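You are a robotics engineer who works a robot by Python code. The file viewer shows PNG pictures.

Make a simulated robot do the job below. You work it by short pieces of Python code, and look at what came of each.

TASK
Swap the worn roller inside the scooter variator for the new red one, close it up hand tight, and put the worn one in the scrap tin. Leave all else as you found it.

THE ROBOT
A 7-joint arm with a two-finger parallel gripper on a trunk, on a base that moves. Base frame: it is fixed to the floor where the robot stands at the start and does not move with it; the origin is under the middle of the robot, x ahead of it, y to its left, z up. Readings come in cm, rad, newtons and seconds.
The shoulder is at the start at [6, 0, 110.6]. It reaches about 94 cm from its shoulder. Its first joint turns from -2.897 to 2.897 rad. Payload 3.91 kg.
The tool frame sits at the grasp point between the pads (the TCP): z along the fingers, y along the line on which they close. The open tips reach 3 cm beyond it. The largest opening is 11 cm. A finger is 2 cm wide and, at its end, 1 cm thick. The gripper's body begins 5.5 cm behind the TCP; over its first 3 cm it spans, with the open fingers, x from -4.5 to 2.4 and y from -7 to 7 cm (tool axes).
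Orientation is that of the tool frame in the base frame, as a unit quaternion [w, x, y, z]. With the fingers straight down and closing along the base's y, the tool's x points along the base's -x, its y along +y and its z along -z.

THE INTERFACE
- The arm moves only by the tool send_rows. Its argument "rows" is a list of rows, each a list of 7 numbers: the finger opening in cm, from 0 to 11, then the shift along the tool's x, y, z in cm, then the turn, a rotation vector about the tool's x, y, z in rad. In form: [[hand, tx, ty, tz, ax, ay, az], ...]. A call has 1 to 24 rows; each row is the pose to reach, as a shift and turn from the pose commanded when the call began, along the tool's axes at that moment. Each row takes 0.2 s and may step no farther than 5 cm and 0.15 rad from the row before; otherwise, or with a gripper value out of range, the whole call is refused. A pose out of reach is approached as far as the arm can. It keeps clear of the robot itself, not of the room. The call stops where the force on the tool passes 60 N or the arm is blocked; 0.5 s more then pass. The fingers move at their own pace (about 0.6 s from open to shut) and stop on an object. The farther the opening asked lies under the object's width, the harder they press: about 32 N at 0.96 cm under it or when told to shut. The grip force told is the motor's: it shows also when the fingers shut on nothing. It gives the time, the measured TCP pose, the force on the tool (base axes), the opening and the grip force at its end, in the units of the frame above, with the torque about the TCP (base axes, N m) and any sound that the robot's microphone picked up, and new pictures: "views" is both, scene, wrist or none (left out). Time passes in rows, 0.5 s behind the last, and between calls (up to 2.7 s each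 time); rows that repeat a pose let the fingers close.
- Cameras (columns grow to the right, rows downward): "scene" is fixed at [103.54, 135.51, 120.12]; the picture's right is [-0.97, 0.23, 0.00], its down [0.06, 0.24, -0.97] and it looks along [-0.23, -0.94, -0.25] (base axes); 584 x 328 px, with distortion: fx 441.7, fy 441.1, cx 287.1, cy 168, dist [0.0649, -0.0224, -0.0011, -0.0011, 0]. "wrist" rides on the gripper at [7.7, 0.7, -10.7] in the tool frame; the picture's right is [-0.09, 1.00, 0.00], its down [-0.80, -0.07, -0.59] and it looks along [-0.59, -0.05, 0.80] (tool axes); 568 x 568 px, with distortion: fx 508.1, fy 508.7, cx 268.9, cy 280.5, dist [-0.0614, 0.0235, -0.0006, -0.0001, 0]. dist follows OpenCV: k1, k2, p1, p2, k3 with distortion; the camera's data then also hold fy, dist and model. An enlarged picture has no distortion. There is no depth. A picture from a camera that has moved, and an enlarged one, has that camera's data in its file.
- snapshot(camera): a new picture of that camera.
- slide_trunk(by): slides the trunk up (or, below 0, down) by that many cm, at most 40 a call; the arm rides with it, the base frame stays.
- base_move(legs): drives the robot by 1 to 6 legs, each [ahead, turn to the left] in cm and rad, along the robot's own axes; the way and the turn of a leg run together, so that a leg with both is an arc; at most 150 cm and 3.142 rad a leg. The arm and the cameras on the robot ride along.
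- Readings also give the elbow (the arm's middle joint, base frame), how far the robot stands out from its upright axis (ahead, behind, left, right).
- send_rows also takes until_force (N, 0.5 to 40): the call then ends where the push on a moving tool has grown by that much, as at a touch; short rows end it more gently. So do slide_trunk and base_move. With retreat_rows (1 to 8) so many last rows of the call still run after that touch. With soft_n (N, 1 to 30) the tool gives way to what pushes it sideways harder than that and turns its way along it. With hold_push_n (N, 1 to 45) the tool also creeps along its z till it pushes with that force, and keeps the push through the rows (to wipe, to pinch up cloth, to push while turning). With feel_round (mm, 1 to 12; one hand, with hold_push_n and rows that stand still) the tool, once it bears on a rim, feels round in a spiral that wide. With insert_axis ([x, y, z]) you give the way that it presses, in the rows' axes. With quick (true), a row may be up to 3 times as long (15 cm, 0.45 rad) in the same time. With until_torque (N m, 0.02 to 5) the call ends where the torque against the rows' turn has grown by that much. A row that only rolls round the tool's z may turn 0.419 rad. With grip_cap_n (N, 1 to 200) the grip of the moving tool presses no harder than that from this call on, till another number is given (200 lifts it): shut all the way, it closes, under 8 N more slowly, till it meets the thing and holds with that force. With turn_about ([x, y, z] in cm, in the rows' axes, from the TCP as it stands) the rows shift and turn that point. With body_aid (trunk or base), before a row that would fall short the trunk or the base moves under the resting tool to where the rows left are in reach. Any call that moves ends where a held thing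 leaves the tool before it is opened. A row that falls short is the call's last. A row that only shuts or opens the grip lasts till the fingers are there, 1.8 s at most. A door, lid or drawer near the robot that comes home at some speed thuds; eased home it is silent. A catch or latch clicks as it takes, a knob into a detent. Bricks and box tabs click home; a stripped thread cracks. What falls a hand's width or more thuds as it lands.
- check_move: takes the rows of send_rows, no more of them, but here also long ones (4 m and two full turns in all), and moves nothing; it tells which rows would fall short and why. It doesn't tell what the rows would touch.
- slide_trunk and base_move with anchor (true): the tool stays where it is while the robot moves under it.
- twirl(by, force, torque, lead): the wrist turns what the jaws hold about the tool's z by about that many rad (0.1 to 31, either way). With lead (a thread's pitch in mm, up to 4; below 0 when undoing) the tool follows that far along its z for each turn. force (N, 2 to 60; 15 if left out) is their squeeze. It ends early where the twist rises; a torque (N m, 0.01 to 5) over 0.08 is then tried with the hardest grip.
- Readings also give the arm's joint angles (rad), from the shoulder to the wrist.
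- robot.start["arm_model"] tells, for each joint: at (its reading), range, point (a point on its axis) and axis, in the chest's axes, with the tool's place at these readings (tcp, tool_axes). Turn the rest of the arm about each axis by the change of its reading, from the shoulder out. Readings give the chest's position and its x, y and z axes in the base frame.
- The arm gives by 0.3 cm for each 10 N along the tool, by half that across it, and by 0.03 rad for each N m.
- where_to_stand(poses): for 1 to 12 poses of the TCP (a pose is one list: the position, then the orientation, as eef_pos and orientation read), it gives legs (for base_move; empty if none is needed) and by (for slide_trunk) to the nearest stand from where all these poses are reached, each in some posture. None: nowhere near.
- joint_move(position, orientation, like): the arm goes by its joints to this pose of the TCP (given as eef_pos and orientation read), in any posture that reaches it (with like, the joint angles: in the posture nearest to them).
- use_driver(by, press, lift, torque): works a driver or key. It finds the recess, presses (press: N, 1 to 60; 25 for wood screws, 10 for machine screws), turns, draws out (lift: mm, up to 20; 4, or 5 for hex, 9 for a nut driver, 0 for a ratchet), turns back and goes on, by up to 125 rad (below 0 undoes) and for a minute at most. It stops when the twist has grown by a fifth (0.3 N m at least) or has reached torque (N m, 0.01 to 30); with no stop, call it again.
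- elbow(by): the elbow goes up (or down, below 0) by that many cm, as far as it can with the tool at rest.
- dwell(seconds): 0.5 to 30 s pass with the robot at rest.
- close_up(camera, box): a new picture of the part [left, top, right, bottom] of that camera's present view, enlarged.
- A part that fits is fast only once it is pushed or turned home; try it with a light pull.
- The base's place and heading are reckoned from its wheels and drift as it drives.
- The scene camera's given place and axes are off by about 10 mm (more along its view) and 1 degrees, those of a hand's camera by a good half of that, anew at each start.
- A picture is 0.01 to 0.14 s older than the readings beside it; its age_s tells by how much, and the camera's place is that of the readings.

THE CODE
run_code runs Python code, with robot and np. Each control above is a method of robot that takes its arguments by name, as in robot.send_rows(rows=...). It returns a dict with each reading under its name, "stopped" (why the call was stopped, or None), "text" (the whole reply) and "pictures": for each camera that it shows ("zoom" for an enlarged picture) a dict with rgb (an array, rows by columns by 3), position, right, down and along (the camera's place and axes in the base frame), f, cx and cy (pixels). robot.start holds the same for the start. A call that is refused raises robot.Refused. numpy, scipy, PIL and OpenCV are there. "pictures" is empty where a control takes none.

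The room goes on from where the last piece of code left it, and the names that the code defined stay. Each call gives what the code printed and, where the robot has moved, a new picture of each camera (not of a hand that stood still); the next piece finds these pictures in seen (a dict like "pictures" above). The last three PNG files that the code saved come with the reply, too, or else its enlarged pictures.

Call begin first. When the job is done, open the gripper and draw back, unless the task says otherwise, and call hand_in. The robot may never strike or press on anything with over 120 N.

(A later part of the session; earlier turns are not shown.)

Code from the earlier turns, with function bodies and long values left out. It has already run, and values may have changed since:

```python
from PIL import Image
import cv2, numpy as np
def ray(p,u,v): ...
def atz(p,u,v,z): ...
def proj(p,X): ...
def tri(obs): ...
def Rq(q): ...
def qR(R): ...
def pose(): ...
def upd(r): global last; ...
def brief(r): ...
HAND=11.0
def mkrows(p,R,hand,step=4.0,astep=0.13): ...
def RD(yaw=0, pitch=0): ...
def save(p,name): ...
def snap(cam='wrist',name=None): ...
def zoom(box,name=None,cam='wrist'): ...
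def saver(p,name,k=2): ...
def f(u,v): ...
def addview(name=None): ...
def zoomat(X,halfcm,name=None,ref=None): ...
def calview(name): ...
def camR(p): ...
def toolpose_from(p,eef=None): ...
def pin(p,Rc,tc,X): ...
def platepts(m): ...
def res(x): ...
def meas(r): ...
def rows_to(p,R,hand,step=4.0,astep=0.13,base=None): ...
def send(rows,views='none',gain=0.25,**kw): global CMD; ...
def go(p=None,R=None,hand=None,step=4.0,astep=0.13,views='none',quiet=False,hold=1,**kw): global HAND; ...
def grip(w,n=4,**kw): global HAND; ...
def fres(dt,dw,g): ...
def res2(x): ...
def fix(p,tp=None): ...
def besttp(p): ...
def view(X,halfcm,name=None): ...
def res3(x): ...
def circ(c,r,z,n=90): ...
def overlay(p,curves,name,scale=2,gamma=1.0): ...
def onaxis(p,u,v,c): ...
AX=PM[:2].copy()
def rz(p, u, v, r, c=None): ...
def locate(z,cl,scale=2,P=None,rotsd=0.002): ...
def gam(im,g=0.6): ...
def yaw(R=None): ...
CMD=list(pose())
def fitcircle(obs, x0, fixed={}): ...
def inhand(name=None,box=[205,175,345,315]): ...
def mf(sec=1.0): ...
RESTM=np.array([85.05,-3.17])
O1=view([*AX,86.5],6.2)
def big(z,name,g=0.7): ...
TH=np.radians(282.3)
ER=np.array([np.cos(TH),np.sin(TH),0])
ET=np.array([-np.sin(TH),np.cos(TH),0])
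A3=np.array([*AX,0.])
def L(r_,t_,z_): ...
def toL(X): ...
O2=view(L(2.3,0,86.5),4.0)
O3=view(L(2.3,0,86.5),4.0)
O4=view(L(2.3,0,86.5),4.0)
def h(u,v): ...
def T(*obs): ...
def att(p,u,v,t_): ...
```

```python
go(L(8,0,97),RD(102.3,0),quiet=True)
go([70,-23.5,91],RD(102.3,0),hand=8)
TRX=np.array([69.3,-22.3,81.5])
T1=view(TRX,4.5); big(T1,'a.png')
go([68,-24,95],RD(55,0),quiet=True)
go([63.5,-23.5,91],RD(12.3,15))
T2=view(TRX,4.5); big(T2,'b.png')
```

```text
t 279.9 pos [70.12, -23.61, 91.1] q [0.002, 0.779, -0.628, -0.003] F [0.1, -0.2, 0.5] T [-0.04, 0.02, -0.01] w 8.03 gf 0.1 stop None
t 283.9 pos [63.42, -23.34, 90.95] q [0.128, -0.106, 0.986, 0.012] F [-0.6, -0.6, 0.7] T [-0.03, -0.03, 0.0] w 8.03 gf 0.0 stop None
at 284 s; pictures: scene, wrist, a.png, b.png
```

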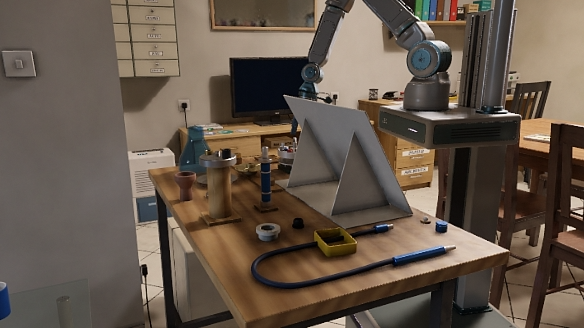

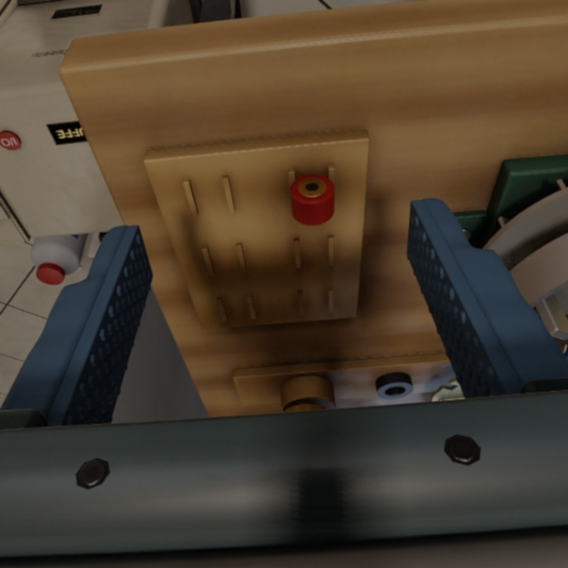

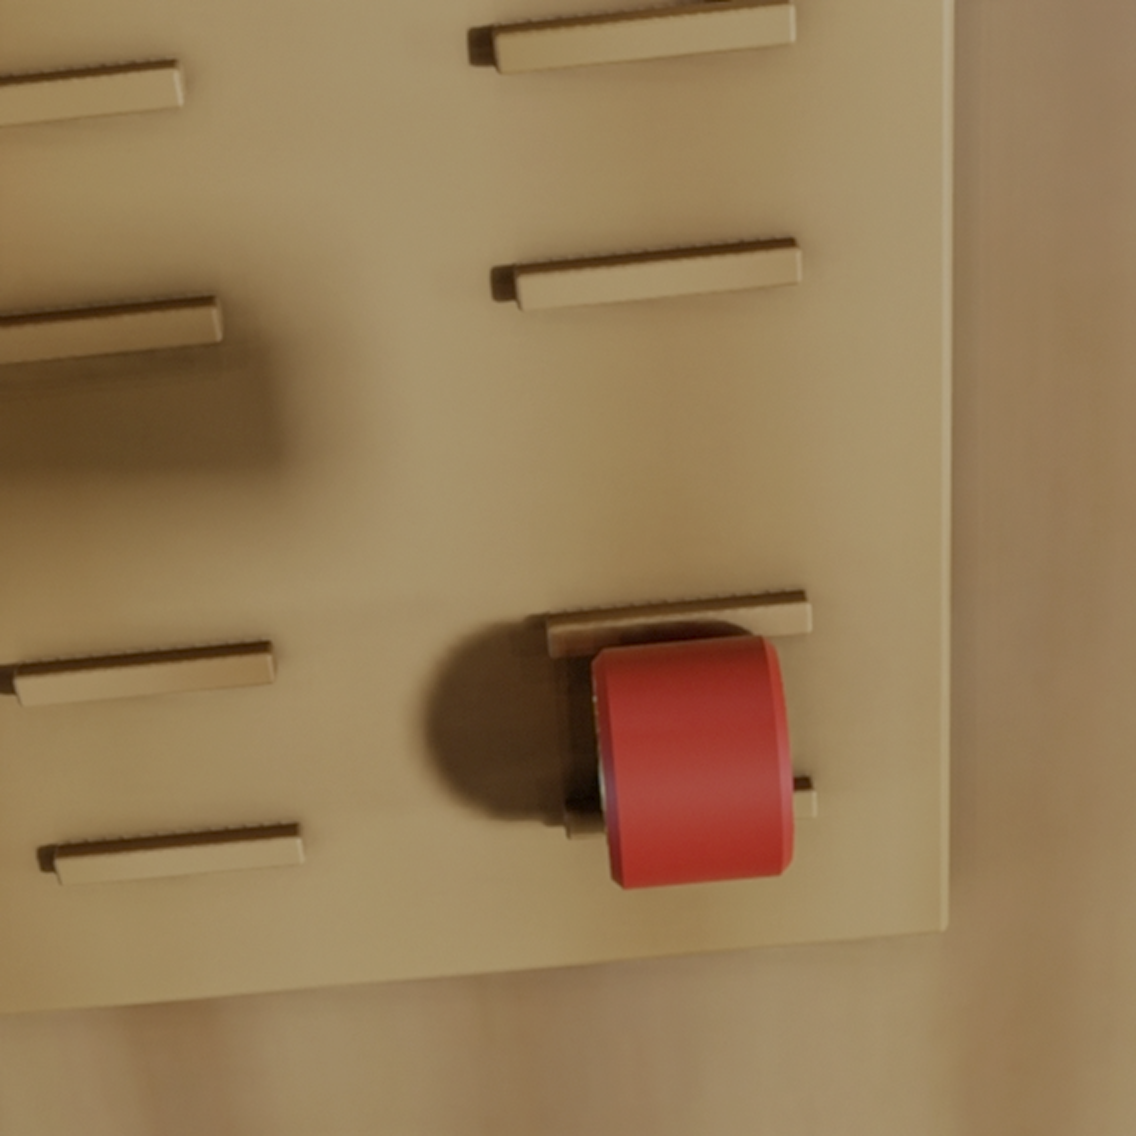

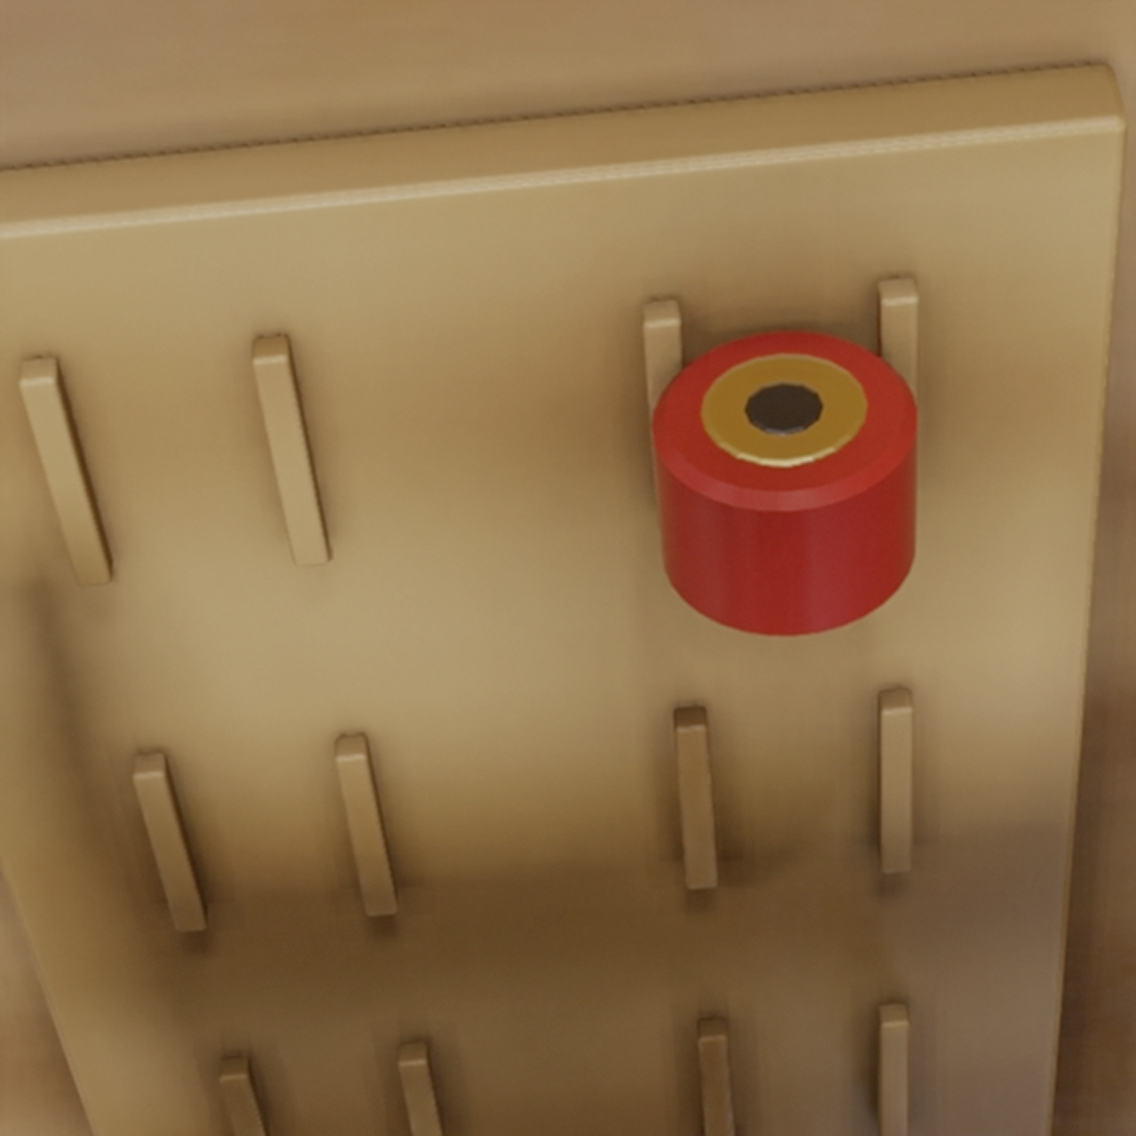

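```python
rails={'redA_near':((811,616),(662,319)),'redB_near':((817,803),(899,297)),'e1A_near':((795,24),(40,379)),'e1A_far':((497,56),(96,583)),'e1B_near':((801,265),(271,356)),'e1B_far':((519,292),(312,564)),'r2A':((273,665),(690,725)),'r2B':((304,850),(896,707))}
RL={}
for k,(a,b) in rails.items():
    RL[k],e=T((T1,*a),(T2,*b)); print(k,RL[k],e)
print('tray corner',T((T1,946,930),(T2,1124,127)))
def atzL(p,u,v,z_): return toL(atz(p,*h(u,v),z_))
for zz in (81.9,82.1,82.3):
    print(zz,[atzL(T1,*uv,zz) for uv in [(603,648),(765,635),(623,889),(783,875)]])
for t_ in (1.9,2.0,2.1,2.2): print(att(T2,784,409,t_))
```

```text
redA_near [14.505 -5.612 80.939] [0.013, 0.013]
redB_near [12.711 -5.618 80.952] [0.006, 0.006]
e1A_near [19.286 -5.611 80.959] [0.025, 0.025]
e1A_far [19.291 -3.439 80.953] [0.013, 0.013]
e1B_near [17.494 -5.61  80.946] [0.016, 0.016]
e1B_far [17.506 -3.439 80.951] [0.017, 0.017]
r2A [14.516 -1.103 80.913] [0.007, 0.007]
r2B [12.713 -1.123 80.936] [0.004, 0.004]
tray corner (array([11.07 , -6.777, 80.689]), [0.021, 0.021])
81.9 [array([14.906, -3.862, 81.9  ]), array([14.886, -5.153, 81.9  ]), array([12.622, -3.869, 81.9  ]), array([12.617, -5.223, 81.9  ])]
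82.1 [array([15.011, -3.859, 82.1  ]), array([14.99 , -5.137, 82.1  ]), array([12.75 , -3.866, 82.1  ]), array([12.745, -5.207, 82.1  ])]
82.3 [array([15.115, -3.856, 82.3  ]), array([15.095, -5.121, 82.3  ]), array([12.877, -3.863, 82.3  ]), array([12.873, -5.19 , 82.3  ])]
[13.154  1.9   73.441]
[13.147  2.    73.325]
[13.14  2.1  73.21]
[13.133  2.2   73.095]
at 284 s; pictures: none, as the robot has not moved
```

```python
print(att(T2,784,409,-5.28))
POST=np.array([L(r_,s_*t_,88.51) for s_ in(1,-1) for r_,t_ in[(4.88,2.58),(4.69,2.94),(3.86,2.445),(4.065,2.09)]])
def seg(a,b,n=25): return np.linspace(a,b,n)
def poly(P,n=15): return np.vstack([seg(P[i],P[(i+1)%len(P)],n) for i in range(len(P))])
def footprint(t,R,w,z_):
    out=[]
    for s_ in(1,-1):
        P=[t+R.apply([x,s_*y,0]) for x,y in[(-1,w/2),(1,w/2),(1,w/2+1.05),(-1,w/2+1.05)]]
        P=np.array(P);P[:,2]=z_; out.append(poly(P))
    return np.vstack(out)
YR=102.3
go([66,-18,97],RD(50),quiet=True,hand=2.0)
go(L(3.0,0,96),RD(YR),quiet=True)
go(L(3.0,0,92.3),RD(YR),step=1.5,until_force=4)
z=view(L(3,0,87.5),3.6); print(toL(z['tp'][0]))
overlay(z,[np.vstack([poly(POST[:4]),poly(POST[4:])]),footprint(*z['tp'],2.0,86.5),seg(L(1.5,0.85,86.48),L(5.3,0.85,86.48)),seg(L(1.5,-0.85,86.48),L(5.3,-0.85,86.48))],'a.png',gamma=0.6);
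```

```text
[13.644 -5.28  81.712]
t 289.6 pos [70.24, -9.46, 92.31] q [0.0, 0.778, -0.629, 0.0] F [-0.7, 0.6, 0.7] T [0.0, 0.0, -0.01] w 1.98 gf 0.1 stop None
[ 3.005  0.01  92.313]
at 290 s; pictures: scene, wrist, a.png
```

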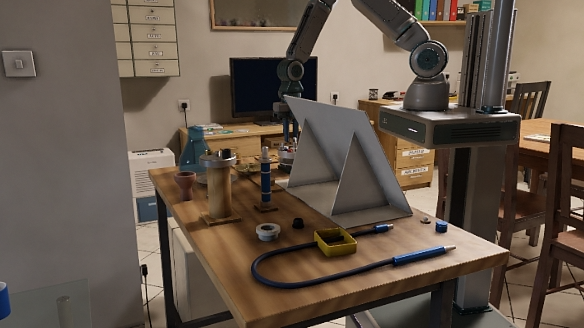

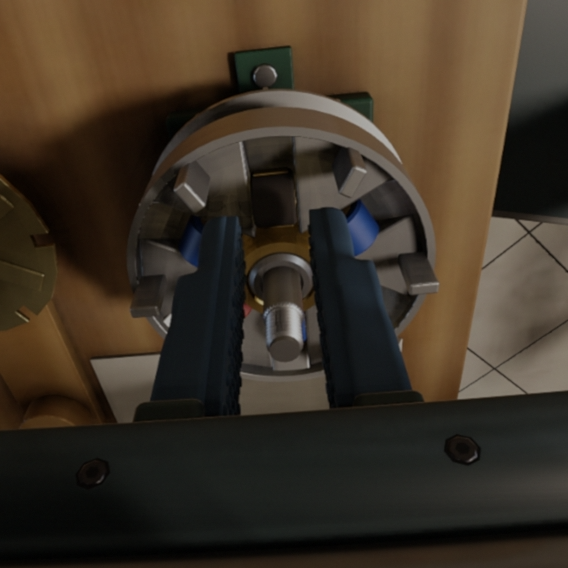

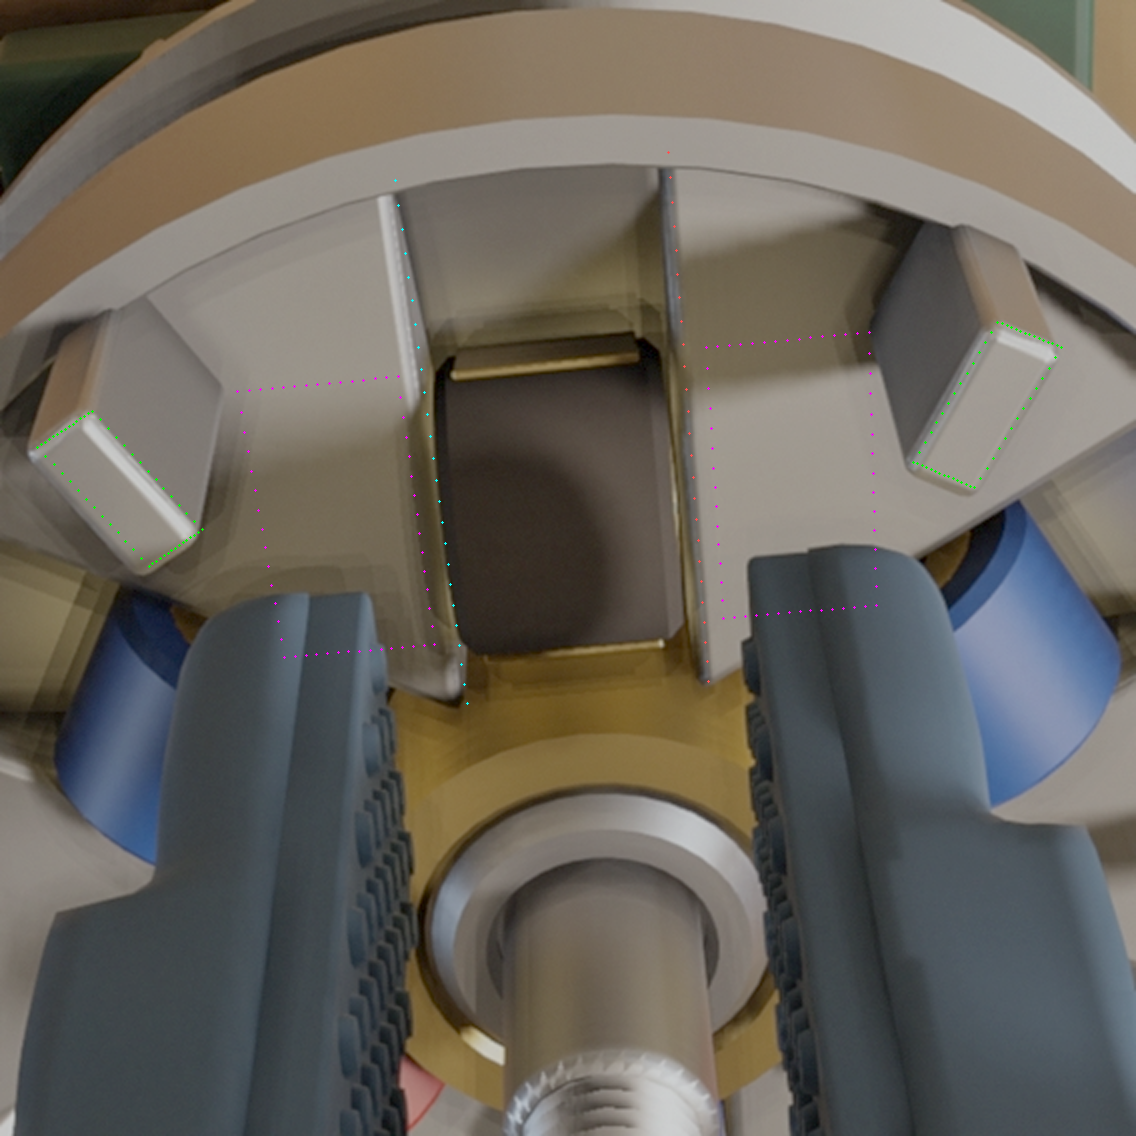

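```python
def ovl(name='a.png',w=None):
    z=view(L(3,0,87.5),3.6); print('tool',toL(z['tp'][0]),'yaw',yaw(z['tp'][1]))
    overlay(z,[np.vstack([poly(POST[:4]),poly(POST[4:])]),seg(L(1.5,0.85,86.48),L(5.3,0.85,86.48)),seg(L(1.5,-0.85,86.48),L(5.3,-0.85,86.48))],name,gamma=0.6); return z
r=go(L(3.0,0.02,90.9),RD(YR),step=0.2,until_force=3); print(mf())
z=ovl('a.png')
if not r['stopped']:
    r=go(L(3.0,0.02,89.4),RD(YR),step=0.12,until_force=3,hold=0); print(mf())
    z=ovl('b.png')
```

```text
t 291.7 pos [70.21, -9.46, 90.8] q [0.0, 0.778, -0.629, 0.0] F [0.1, 0.2, 0.1] T [0.01, 0.0, -0.03] w 1.98 gf 0.2 stop None
[-0.03 -0.15  0.15]
tool [ 2.993 -0.041 90.801] yaw 102.16029256714198
t 296.0 pos [70.15, -9.37, 89.61] q [0.0, 0.778, -0.629, 0.0] F [-0.5, 0.8, 0.8] T [-0.04, 0.0, 0.0] w 1.98 gf 0.2 stop stopped in row 13: the force on the tool changed by as much as was asked; the commanded pose now lies on the row's line, as far along as the tool got
[ 0.03 -0.11  0.6 ]
tool [ 2.898 -0.027 89.57 ] yaw 102.11195886442495
at 297 s; pictures: scene, wrist, a.png, b.png
```

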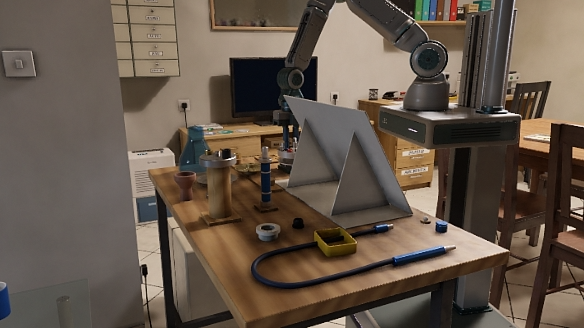

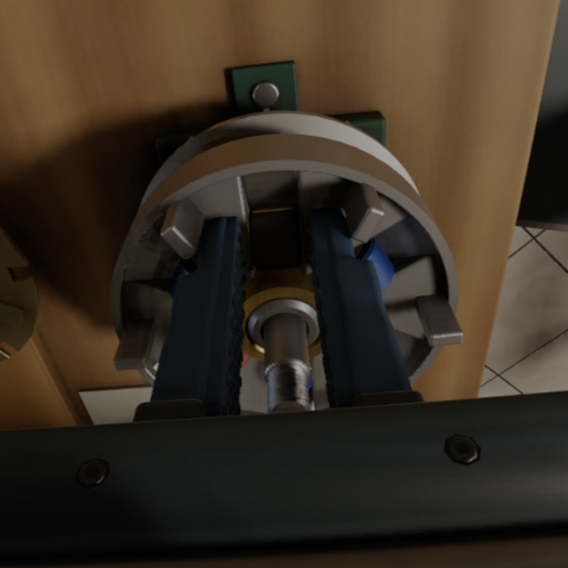

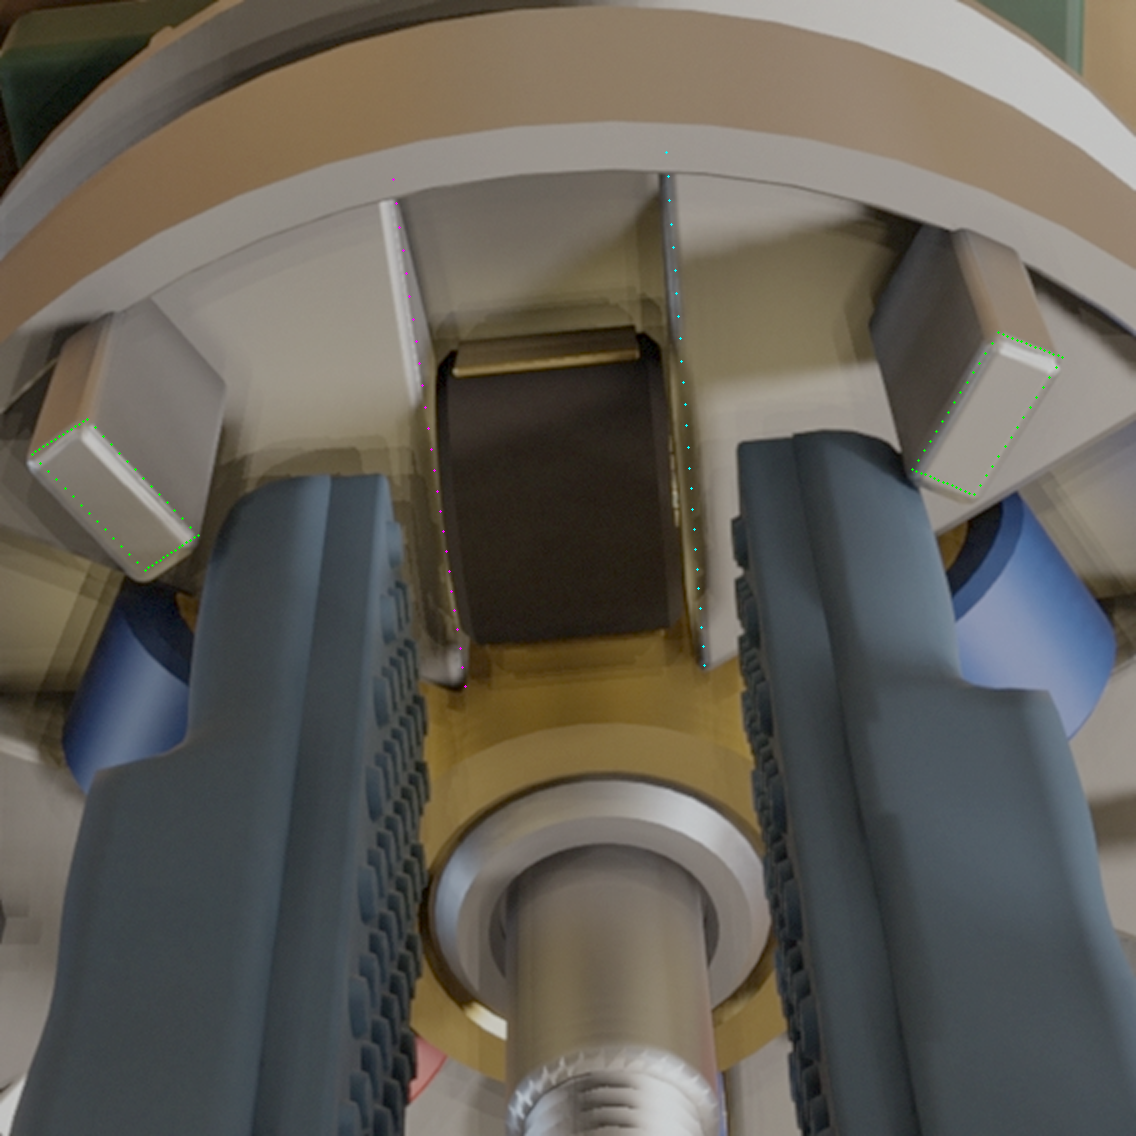

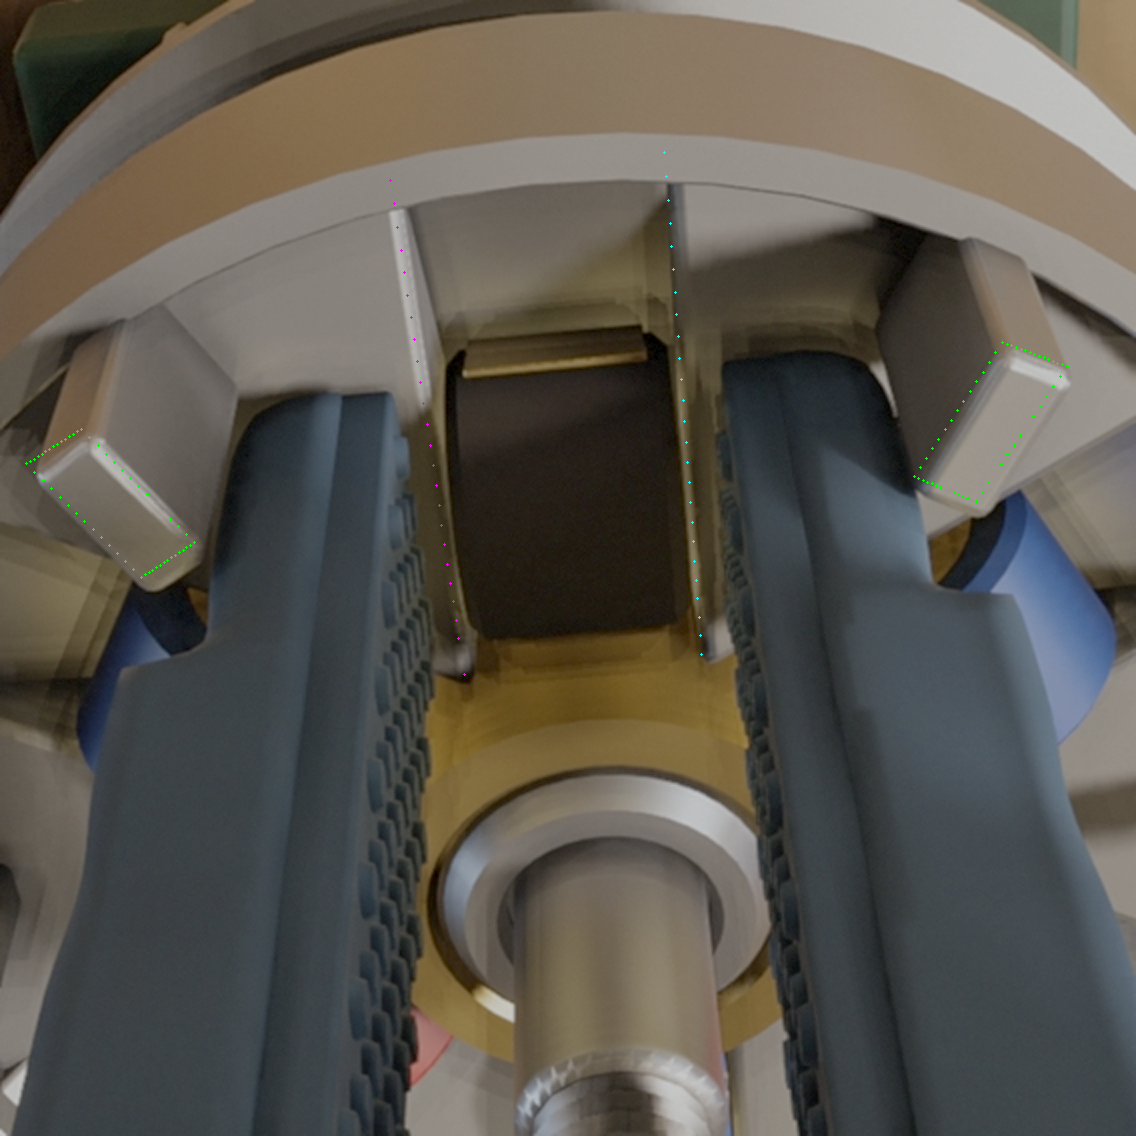

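```python
ZDIV=89.58
send([[HAND,0,0,-0.07,0,0,0]]*2,gain=0)
r=grip(0,n=7,grip_cap_n=15); print(mf())
WG=inhand(); WGp=pose()
r=go(L(3.0,0,90.6),RD(YR),step=0.2,until_force=5); print(mf())
if not r['stopped']: r=go(L(3.0,0,94),RD(YR),step=0.5,until_force=5)
z=inhand(); Image.fromarray(gam(np.hstack([WG['rgb'],z['rgb']]),0.5)).save('a.png')
```

```text
t 299.5 pos [70.07, -9.39, 89.66] q [0.0, 0.778, -0.629, 0.0] F [-0.8, -0.3, 0.5] T [0.02, 0.01, 0.02] w 1.38 gf 16.1 stop None
[-0.04 -0.04  0.03]
t 302.0 pos [70.27, -9.44, 90.69] q [-0.001, 0.781, -0.625, 0.0] F [-0.3, -0.9, -0.2] T [-0.01, 0.02, 0.01] w 1.38 gf 15.8 stop None
[-0.07 -0.07 -0.23]
t 304.8 pos [70.23, -9.37, 93.95] q [-0.001, 0.781, -0.625, 0.0] F [0.2, 1.1, 0.0] T [0.0, 0.0, 0.0] w 1.38 gf 15.9 stop None
at 305 s; pictures: scene, wrist, a.png
```

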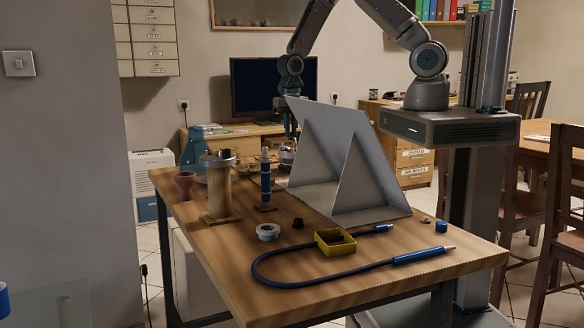

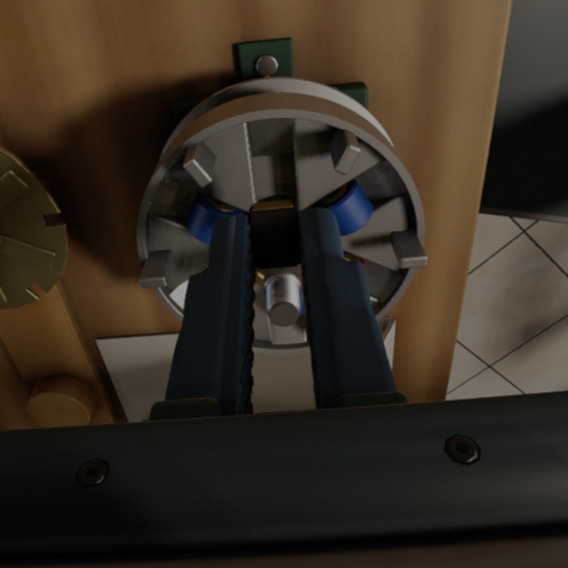

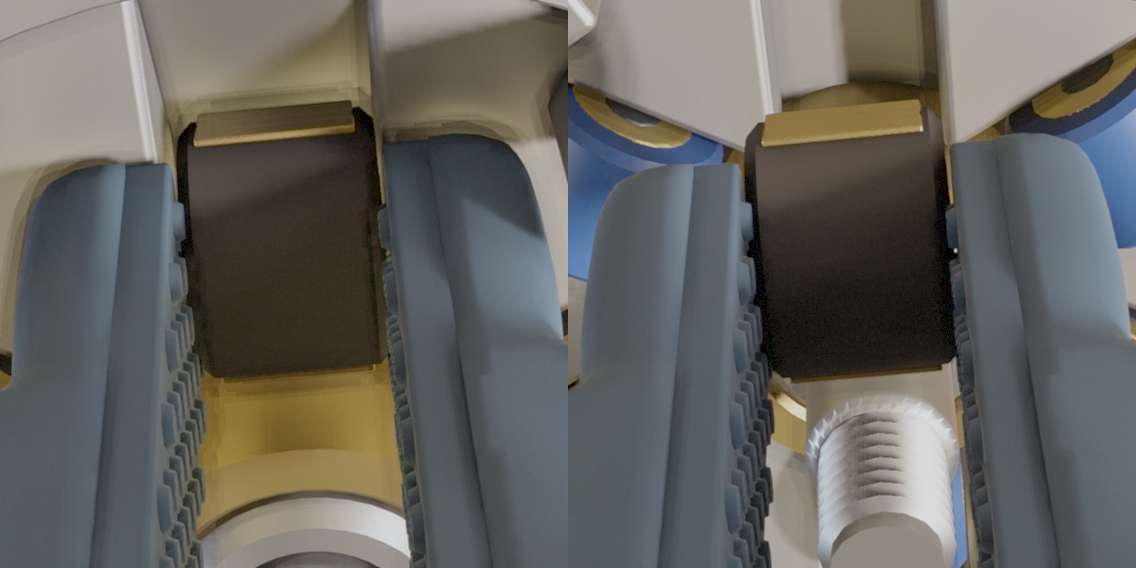

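```python
go(L(3.0,0,95.5),RD(YR),step=1.5,quiet=True)
go(L(18.39,-4.52,95.5),RD(YR),step=2.5,quiet=True)
go(L(18.39,-4.52,86.3),RD(YR),step=2,until_force=6)
z=view(L(18.39,-4.52,81.5),3.5); print(toL(z['tp'][0]))
overlay(z,[seg(L(19.29,-5.61,80.95),L(19.29,-3.44,80.95)),seg(L(17.5,-5.61,80.95),L(17.5,-3.44,80.95))],'a.png',scale=1,gamma=0.6)
r=go(L(18.39,-4.52,84.5),RD(YR),step=0.12,until_force=2.5,hold=0); print(mf())
inhand('b.png');
```

```text
t 311.9 pos [68.92, -25.44, 86.16] q [-0.001, 0.778, -0.629, -0.001] F [-1.3, -0.1, -0.4] T [-0.02, 0.0, -0.01] w 1.38 gf 15.7 stop None
[18.337 -4.621 86.191]
t 314.7 pos [69.11, -25.7, 85.0] q [-0.001, 0.778, -0.629, -0.001] F [0.0, 1.0, 0.1] T [0.07, 0.02, 0.04] w 1.38 gf 15.8 stop stopped in row 12: the force on the tool changed by as much as was asked; the commanded pose now lies on the row's line, as far along as the tool got
[ 0.28  0.63 -0.03]
at 316 s; pictures: scene, wrist, a.png, b.png
```

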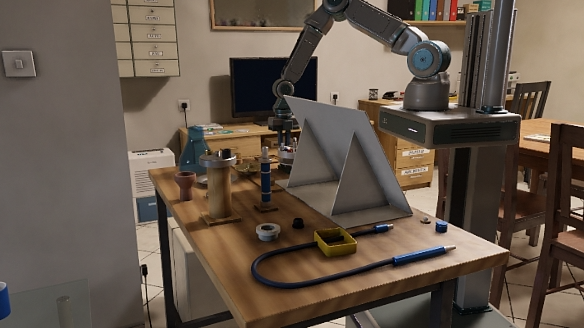

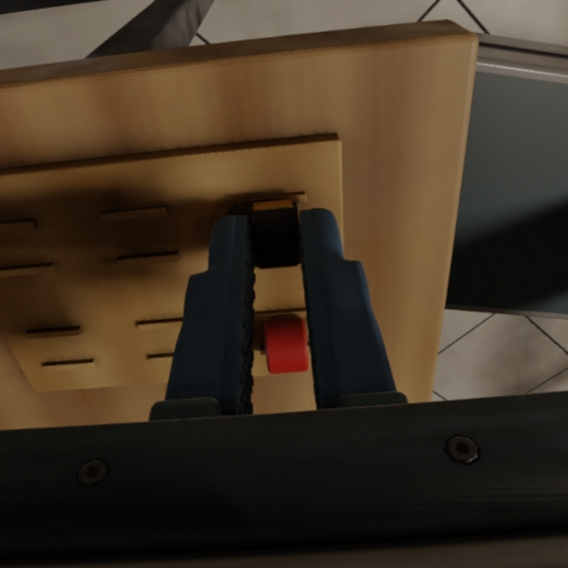

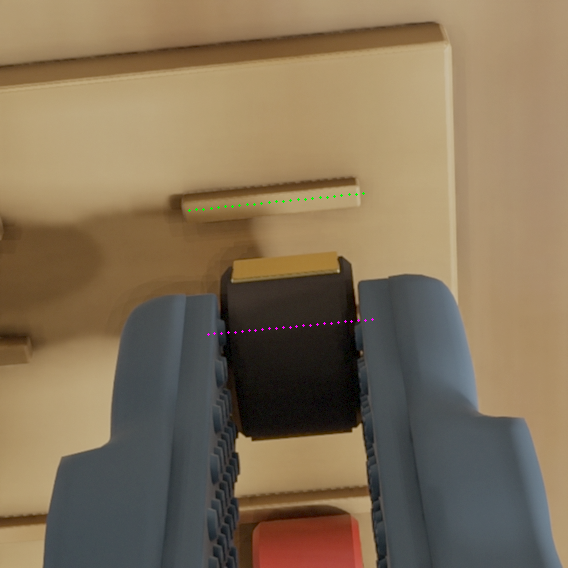

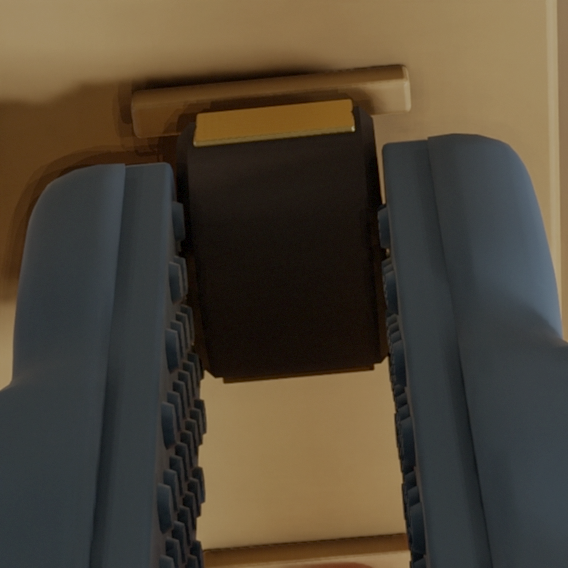

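```python
go(CMD[0]-0.07*ER,RD(YR),step=0.1); print(mf())
grip(2.8)
go(CMD[0]+[0,0,4],RD(YR),step=1.5)
WV=view(L(18.39,-4.52,81.7),3,'a.png')
go(L(13.63,-4.53,89),RD(YR),quiet=True)
go(L(13.63,-4.53,86.8),RD(YR),step=1,until_force=5)
def cyl(c,rad,hw):
    a=np.linspace(0,2*np.pi,50); return np.vstack([np.array([L(c[0]+rad*np.cos(x),c[1]+s_*hw,c[2]+rad*np.sin(x)) for x in a]) for s_ in(1,-1)])
z=view(L(13.63,-4.53,81.7),2.5); print(toL(z['tp'][0]))
overlay(z,[cyl([13.63,-4.53,81.7],1.0,0.62)],'b.png',gamma=0.7);
```

```text
t 316.2 pos [69.2, -25.49, 85.08] q [0.004, 0.781, -0.625, 0.001] F [0.4, 0.7, 0.7] T [0.01, 0.0, 0.03] w 1.38 gf 15.8 stop None
[-0.25 -0.04 -0.38]
t 318.4 pos [69.19, -25.49, 85.07] q [0.004, 0.78, -0.625, 0.0] F [0.5, 0.4, -0.5] T [0.02, -0.01, 0.0] w 2.83 gf 0.0 stop None
t 319.7 pos [69.2, -25.36, 89.01] q [0.004, 0.78, -0.625, 0.0] F [-0.4, 0.6, 0.0] T [0.01, 0.04, 0.0] w 2.83 gf 0.0 stop None
t 321.9 pos [68.1, -20.52, 87.02] q [-0.002, 0.78, -0.625, 0.0] F [0.1, -0.1, -0.4] T [0.0, -0.02, 0.0] w 2.83 gf 0.0 stop None
[13.483 -4.517 86.933]
at 322 s; pictures: scene, wrist, a.png, b.png
```

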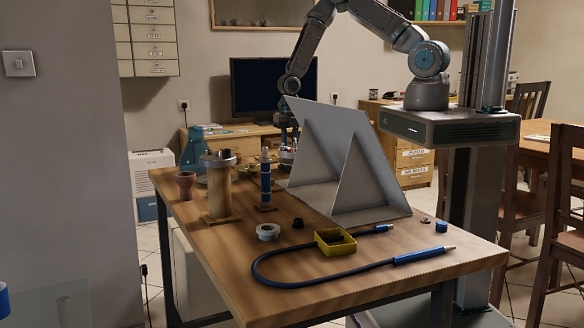

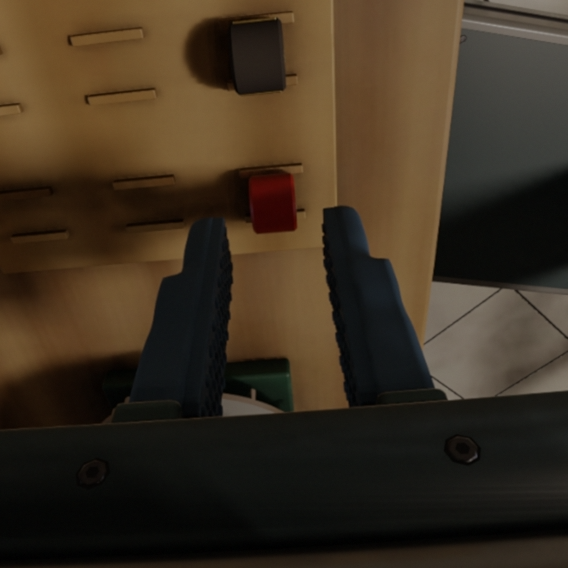

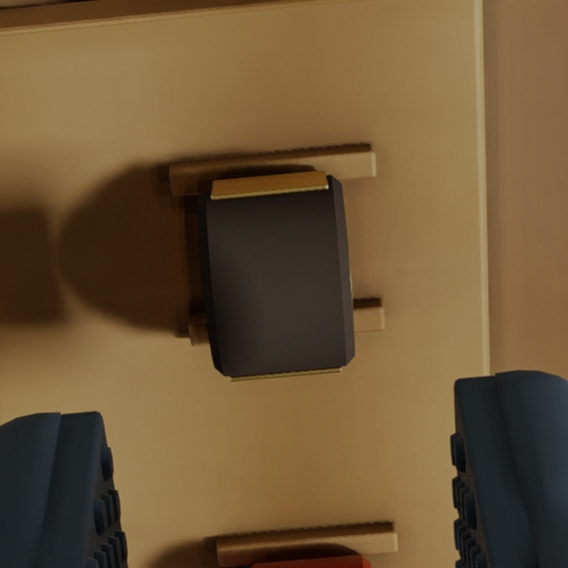

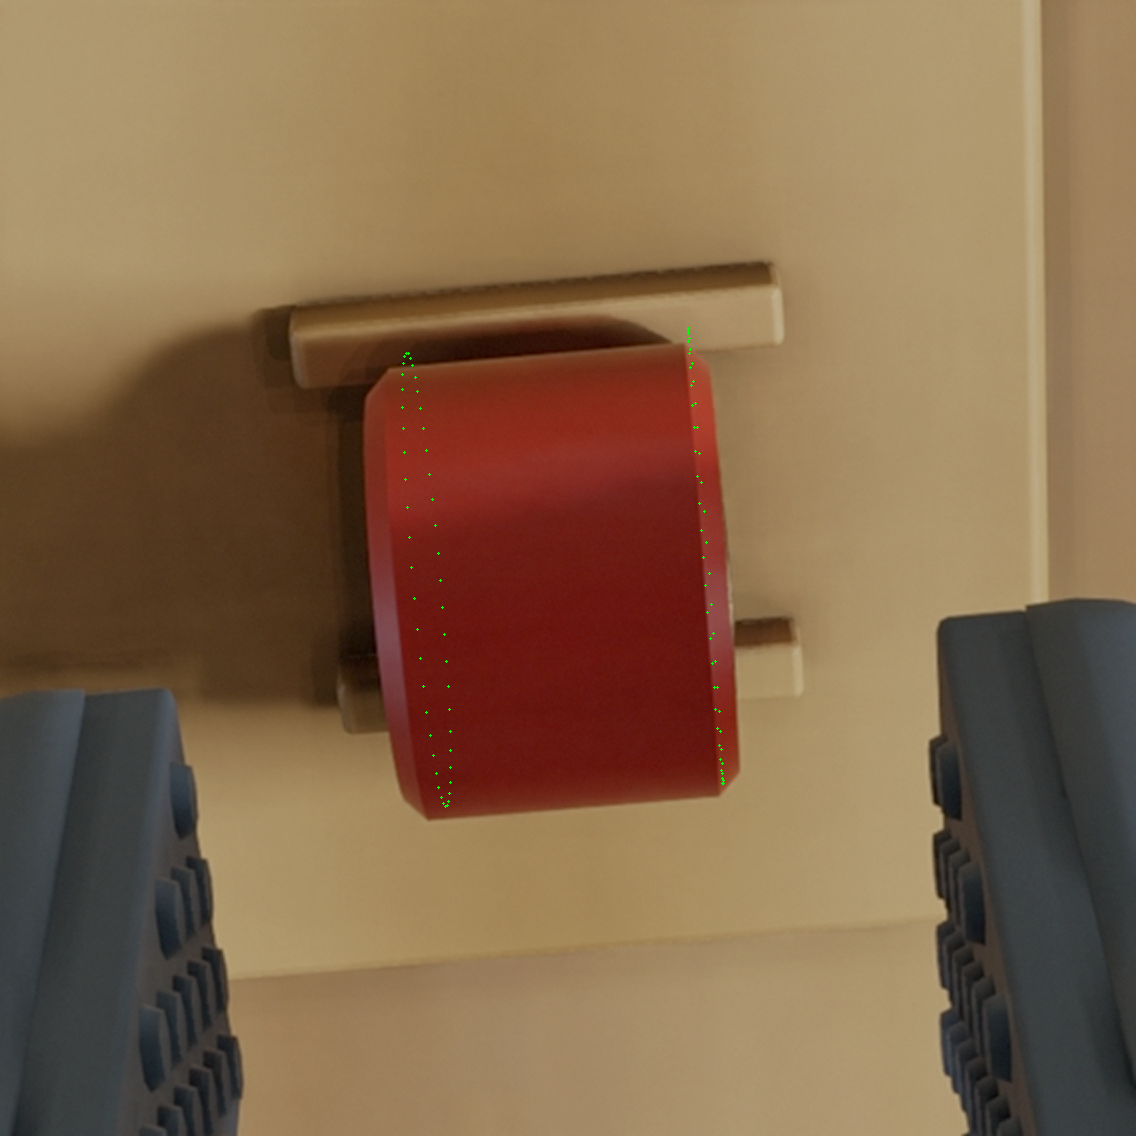

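```python
go(L(13.62,-4.5,85.08),RD(YR),step=0.5,until_force=4)
r=grip(0,n=7,grip_cap_n=15); print(mf(),toL(pose()[0]))
RG=inhand()
r=go(CMD[0]+[0,0,3],RD(YR),step=0.5,until_force=5)
z=inhand(); Image.fromarray(gam(np.hstack([RG['rgb'],z['rgb']]),0.6)).save('a.png')
# neighbour rollers' radial seat
def att2(p,u,v,ang,t_):
    a=np.radians(ang); er=np.array([np.cos(a),np.sin(a),0]);et=np.array([-np.sin(a),np.cos(a),0])
    o,d=ray(p,*h(u,v)); s_=(t_-(o-A3)@et)/(d@et); X=o+s_*d-A3; return X@er,X[2]
print(att2(O4,950,783,162.3,0.75),att2(O3,963,895,162.3,0.75),att2(O3,268,612,342.3,-0.75))
```

```text
t 323.1 pos [67.99, -20.68, 85.11] q [-0.001, 0.778, -0.628, -0.001] F [0.0, -0.2, -1.4] T [0.05, -0.01, 0.03] w 2.83 gf 0.1 stop None
t 325.7 pos [68.03, -20.7, 85.1] q [-0.001, 0.778, -0.628, -0.001] F [-0.6, -0.4, -0.1] T [-0.03, 0.0, -0.03] w 1.42 gf 12.0 stop None
[ 0.11  0.08 -0.04] [13.538 -4.518 85.1  ]
t 328.3 pos [68.14, -20.9, 88.04] q [-0.001, 0.778, -0.628, -0.001] F [-0.6, -0.1, -0.7] T [-0.01, 0.02, 0.0] w 1.42 gf 12.6 stop None
(np.float64(2.7833581925461295), np.float64(86.43825831832878)) (np.float64(2.7774955690487326), np.float64(86.32867668212204)) (np.float64(2.9746883919802762), np.float64(86.33209881416145))
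at 328 s; pictures: scene, wrist, a.png
```

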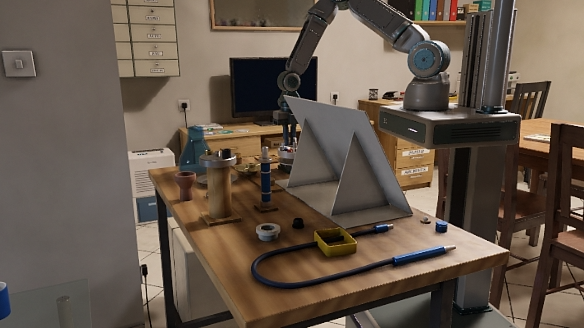

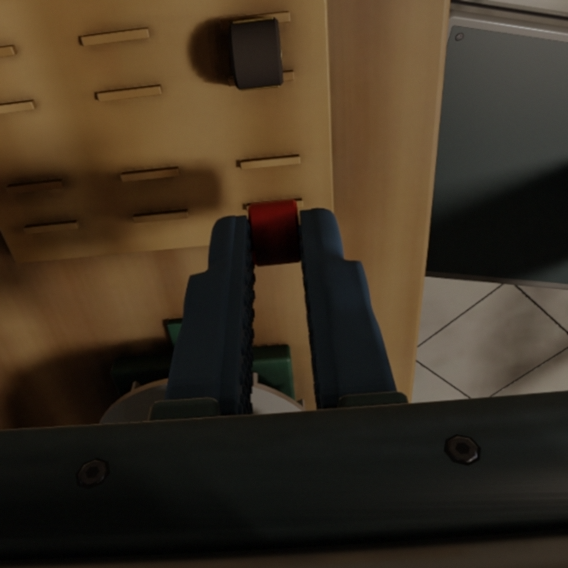

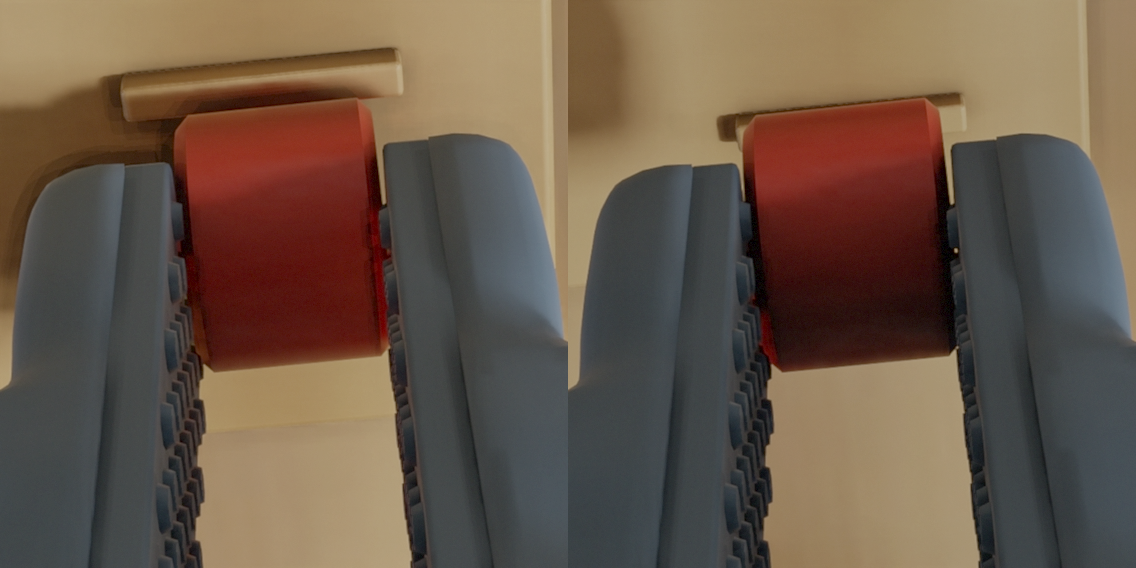

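```python
go(L(13.6,-4.5,95.5),RD(YR),step=2.5,quiet=True)
go(L(2.95,0,95.5),RD(YR),step=2.5,quiet=True)
go(L(2.95,0,92.2),RD(YR),step=1.5,until_force=4)
go(L(2.95,0,91.1),RD(YR),step=0.3,until_force=3)
z=ovl('a.png')
```

```text
t 332.9 pos [70.21, -9.31, 92.1] q [0.003, 0.778, -0.628, 0.0] F [-0.5, 1.0, -0.5] T [-0.02, -0.01, -0.03] w 1.42 gf 12.7 stop None
t 334.0 pos [70.19, -9.35, 91.04] q [0.003, 0.778, -0.628, 0.001] F [0.4, -0.5, -0.9] T [-0.01, -0.04, 0.04] w 1.42 gf 12.4 stop None
tool [ 2.914 -0.045 91.031] yaw 102.20721025909377
at 334 s; pictures: scene, wrist, a.png
```

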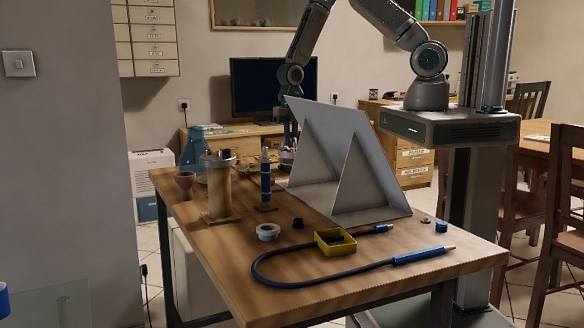

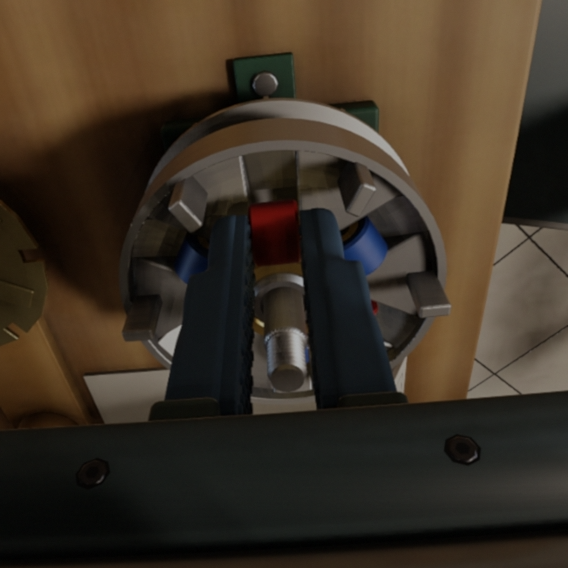

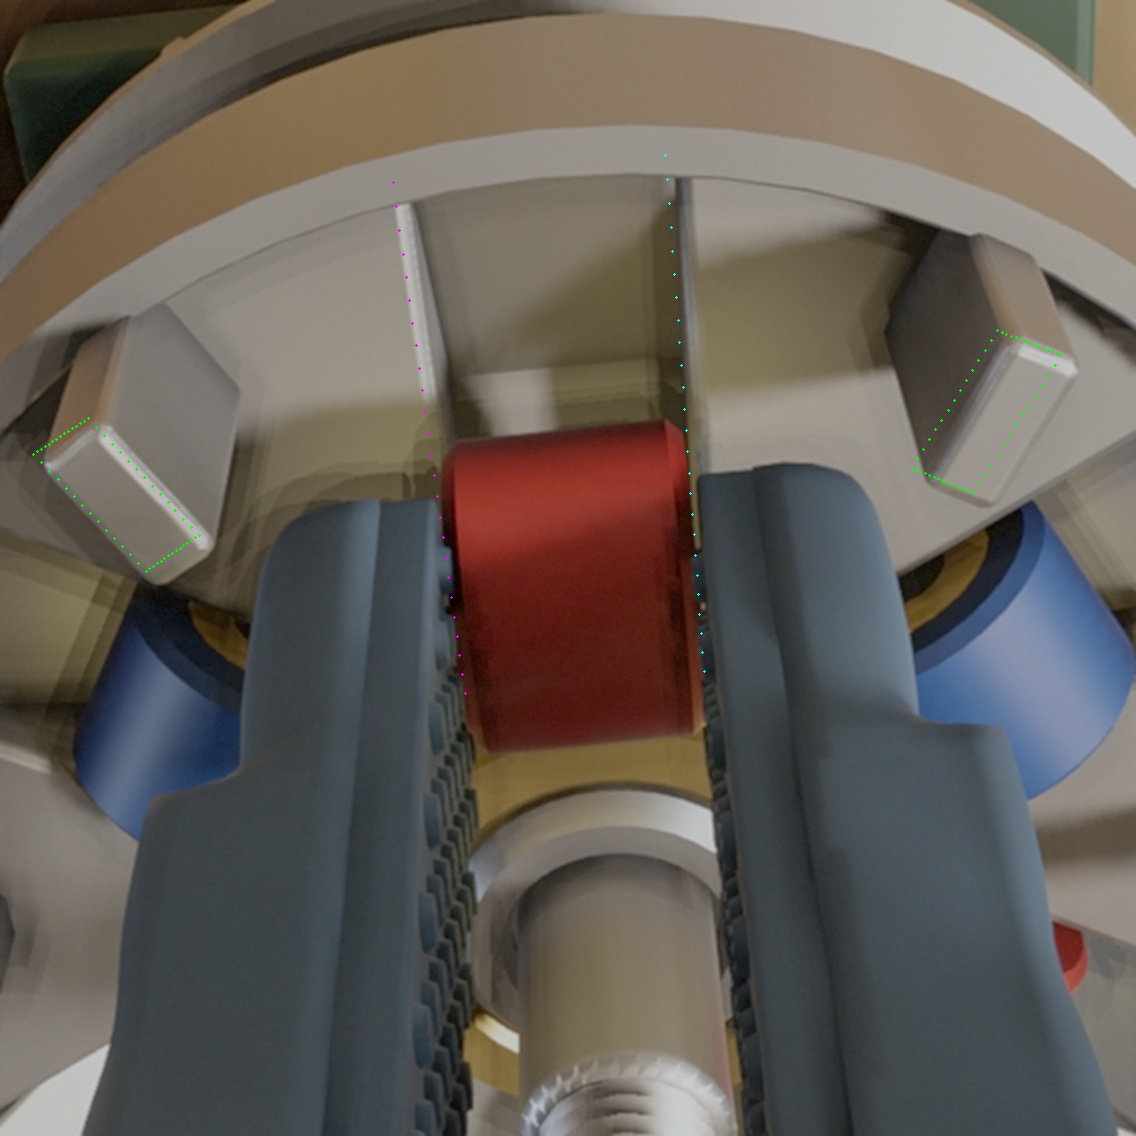

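```python
tgt=CMD[0]-0.03*ET-0.03*ER; tgt[2]=89.3
r=go(tgt,RD(YR),step=0.12,until_force=3,hold=0); print(mf())
z=ovl('a.png')
```

```text
t 337.0 pos [70.2, -9.36, 89.72] q [0.003, 0.778, -0.628, 0.001] F [-0.1, 0.0, -0.1] T [0.01, 0.02, -0.01] w 1.42 gf 12.7 stop stopped in row 13: the force on the tool changed by as much as was asked; the commanded pose now lies on the row's line, as far along as the tool got
[-0.01 -0.47  0.46]
tool [ 2.935 -0.008 89.7  ] yaw 102.13507677165208
at 338 s; pictures: scene, wrist, a.png
```

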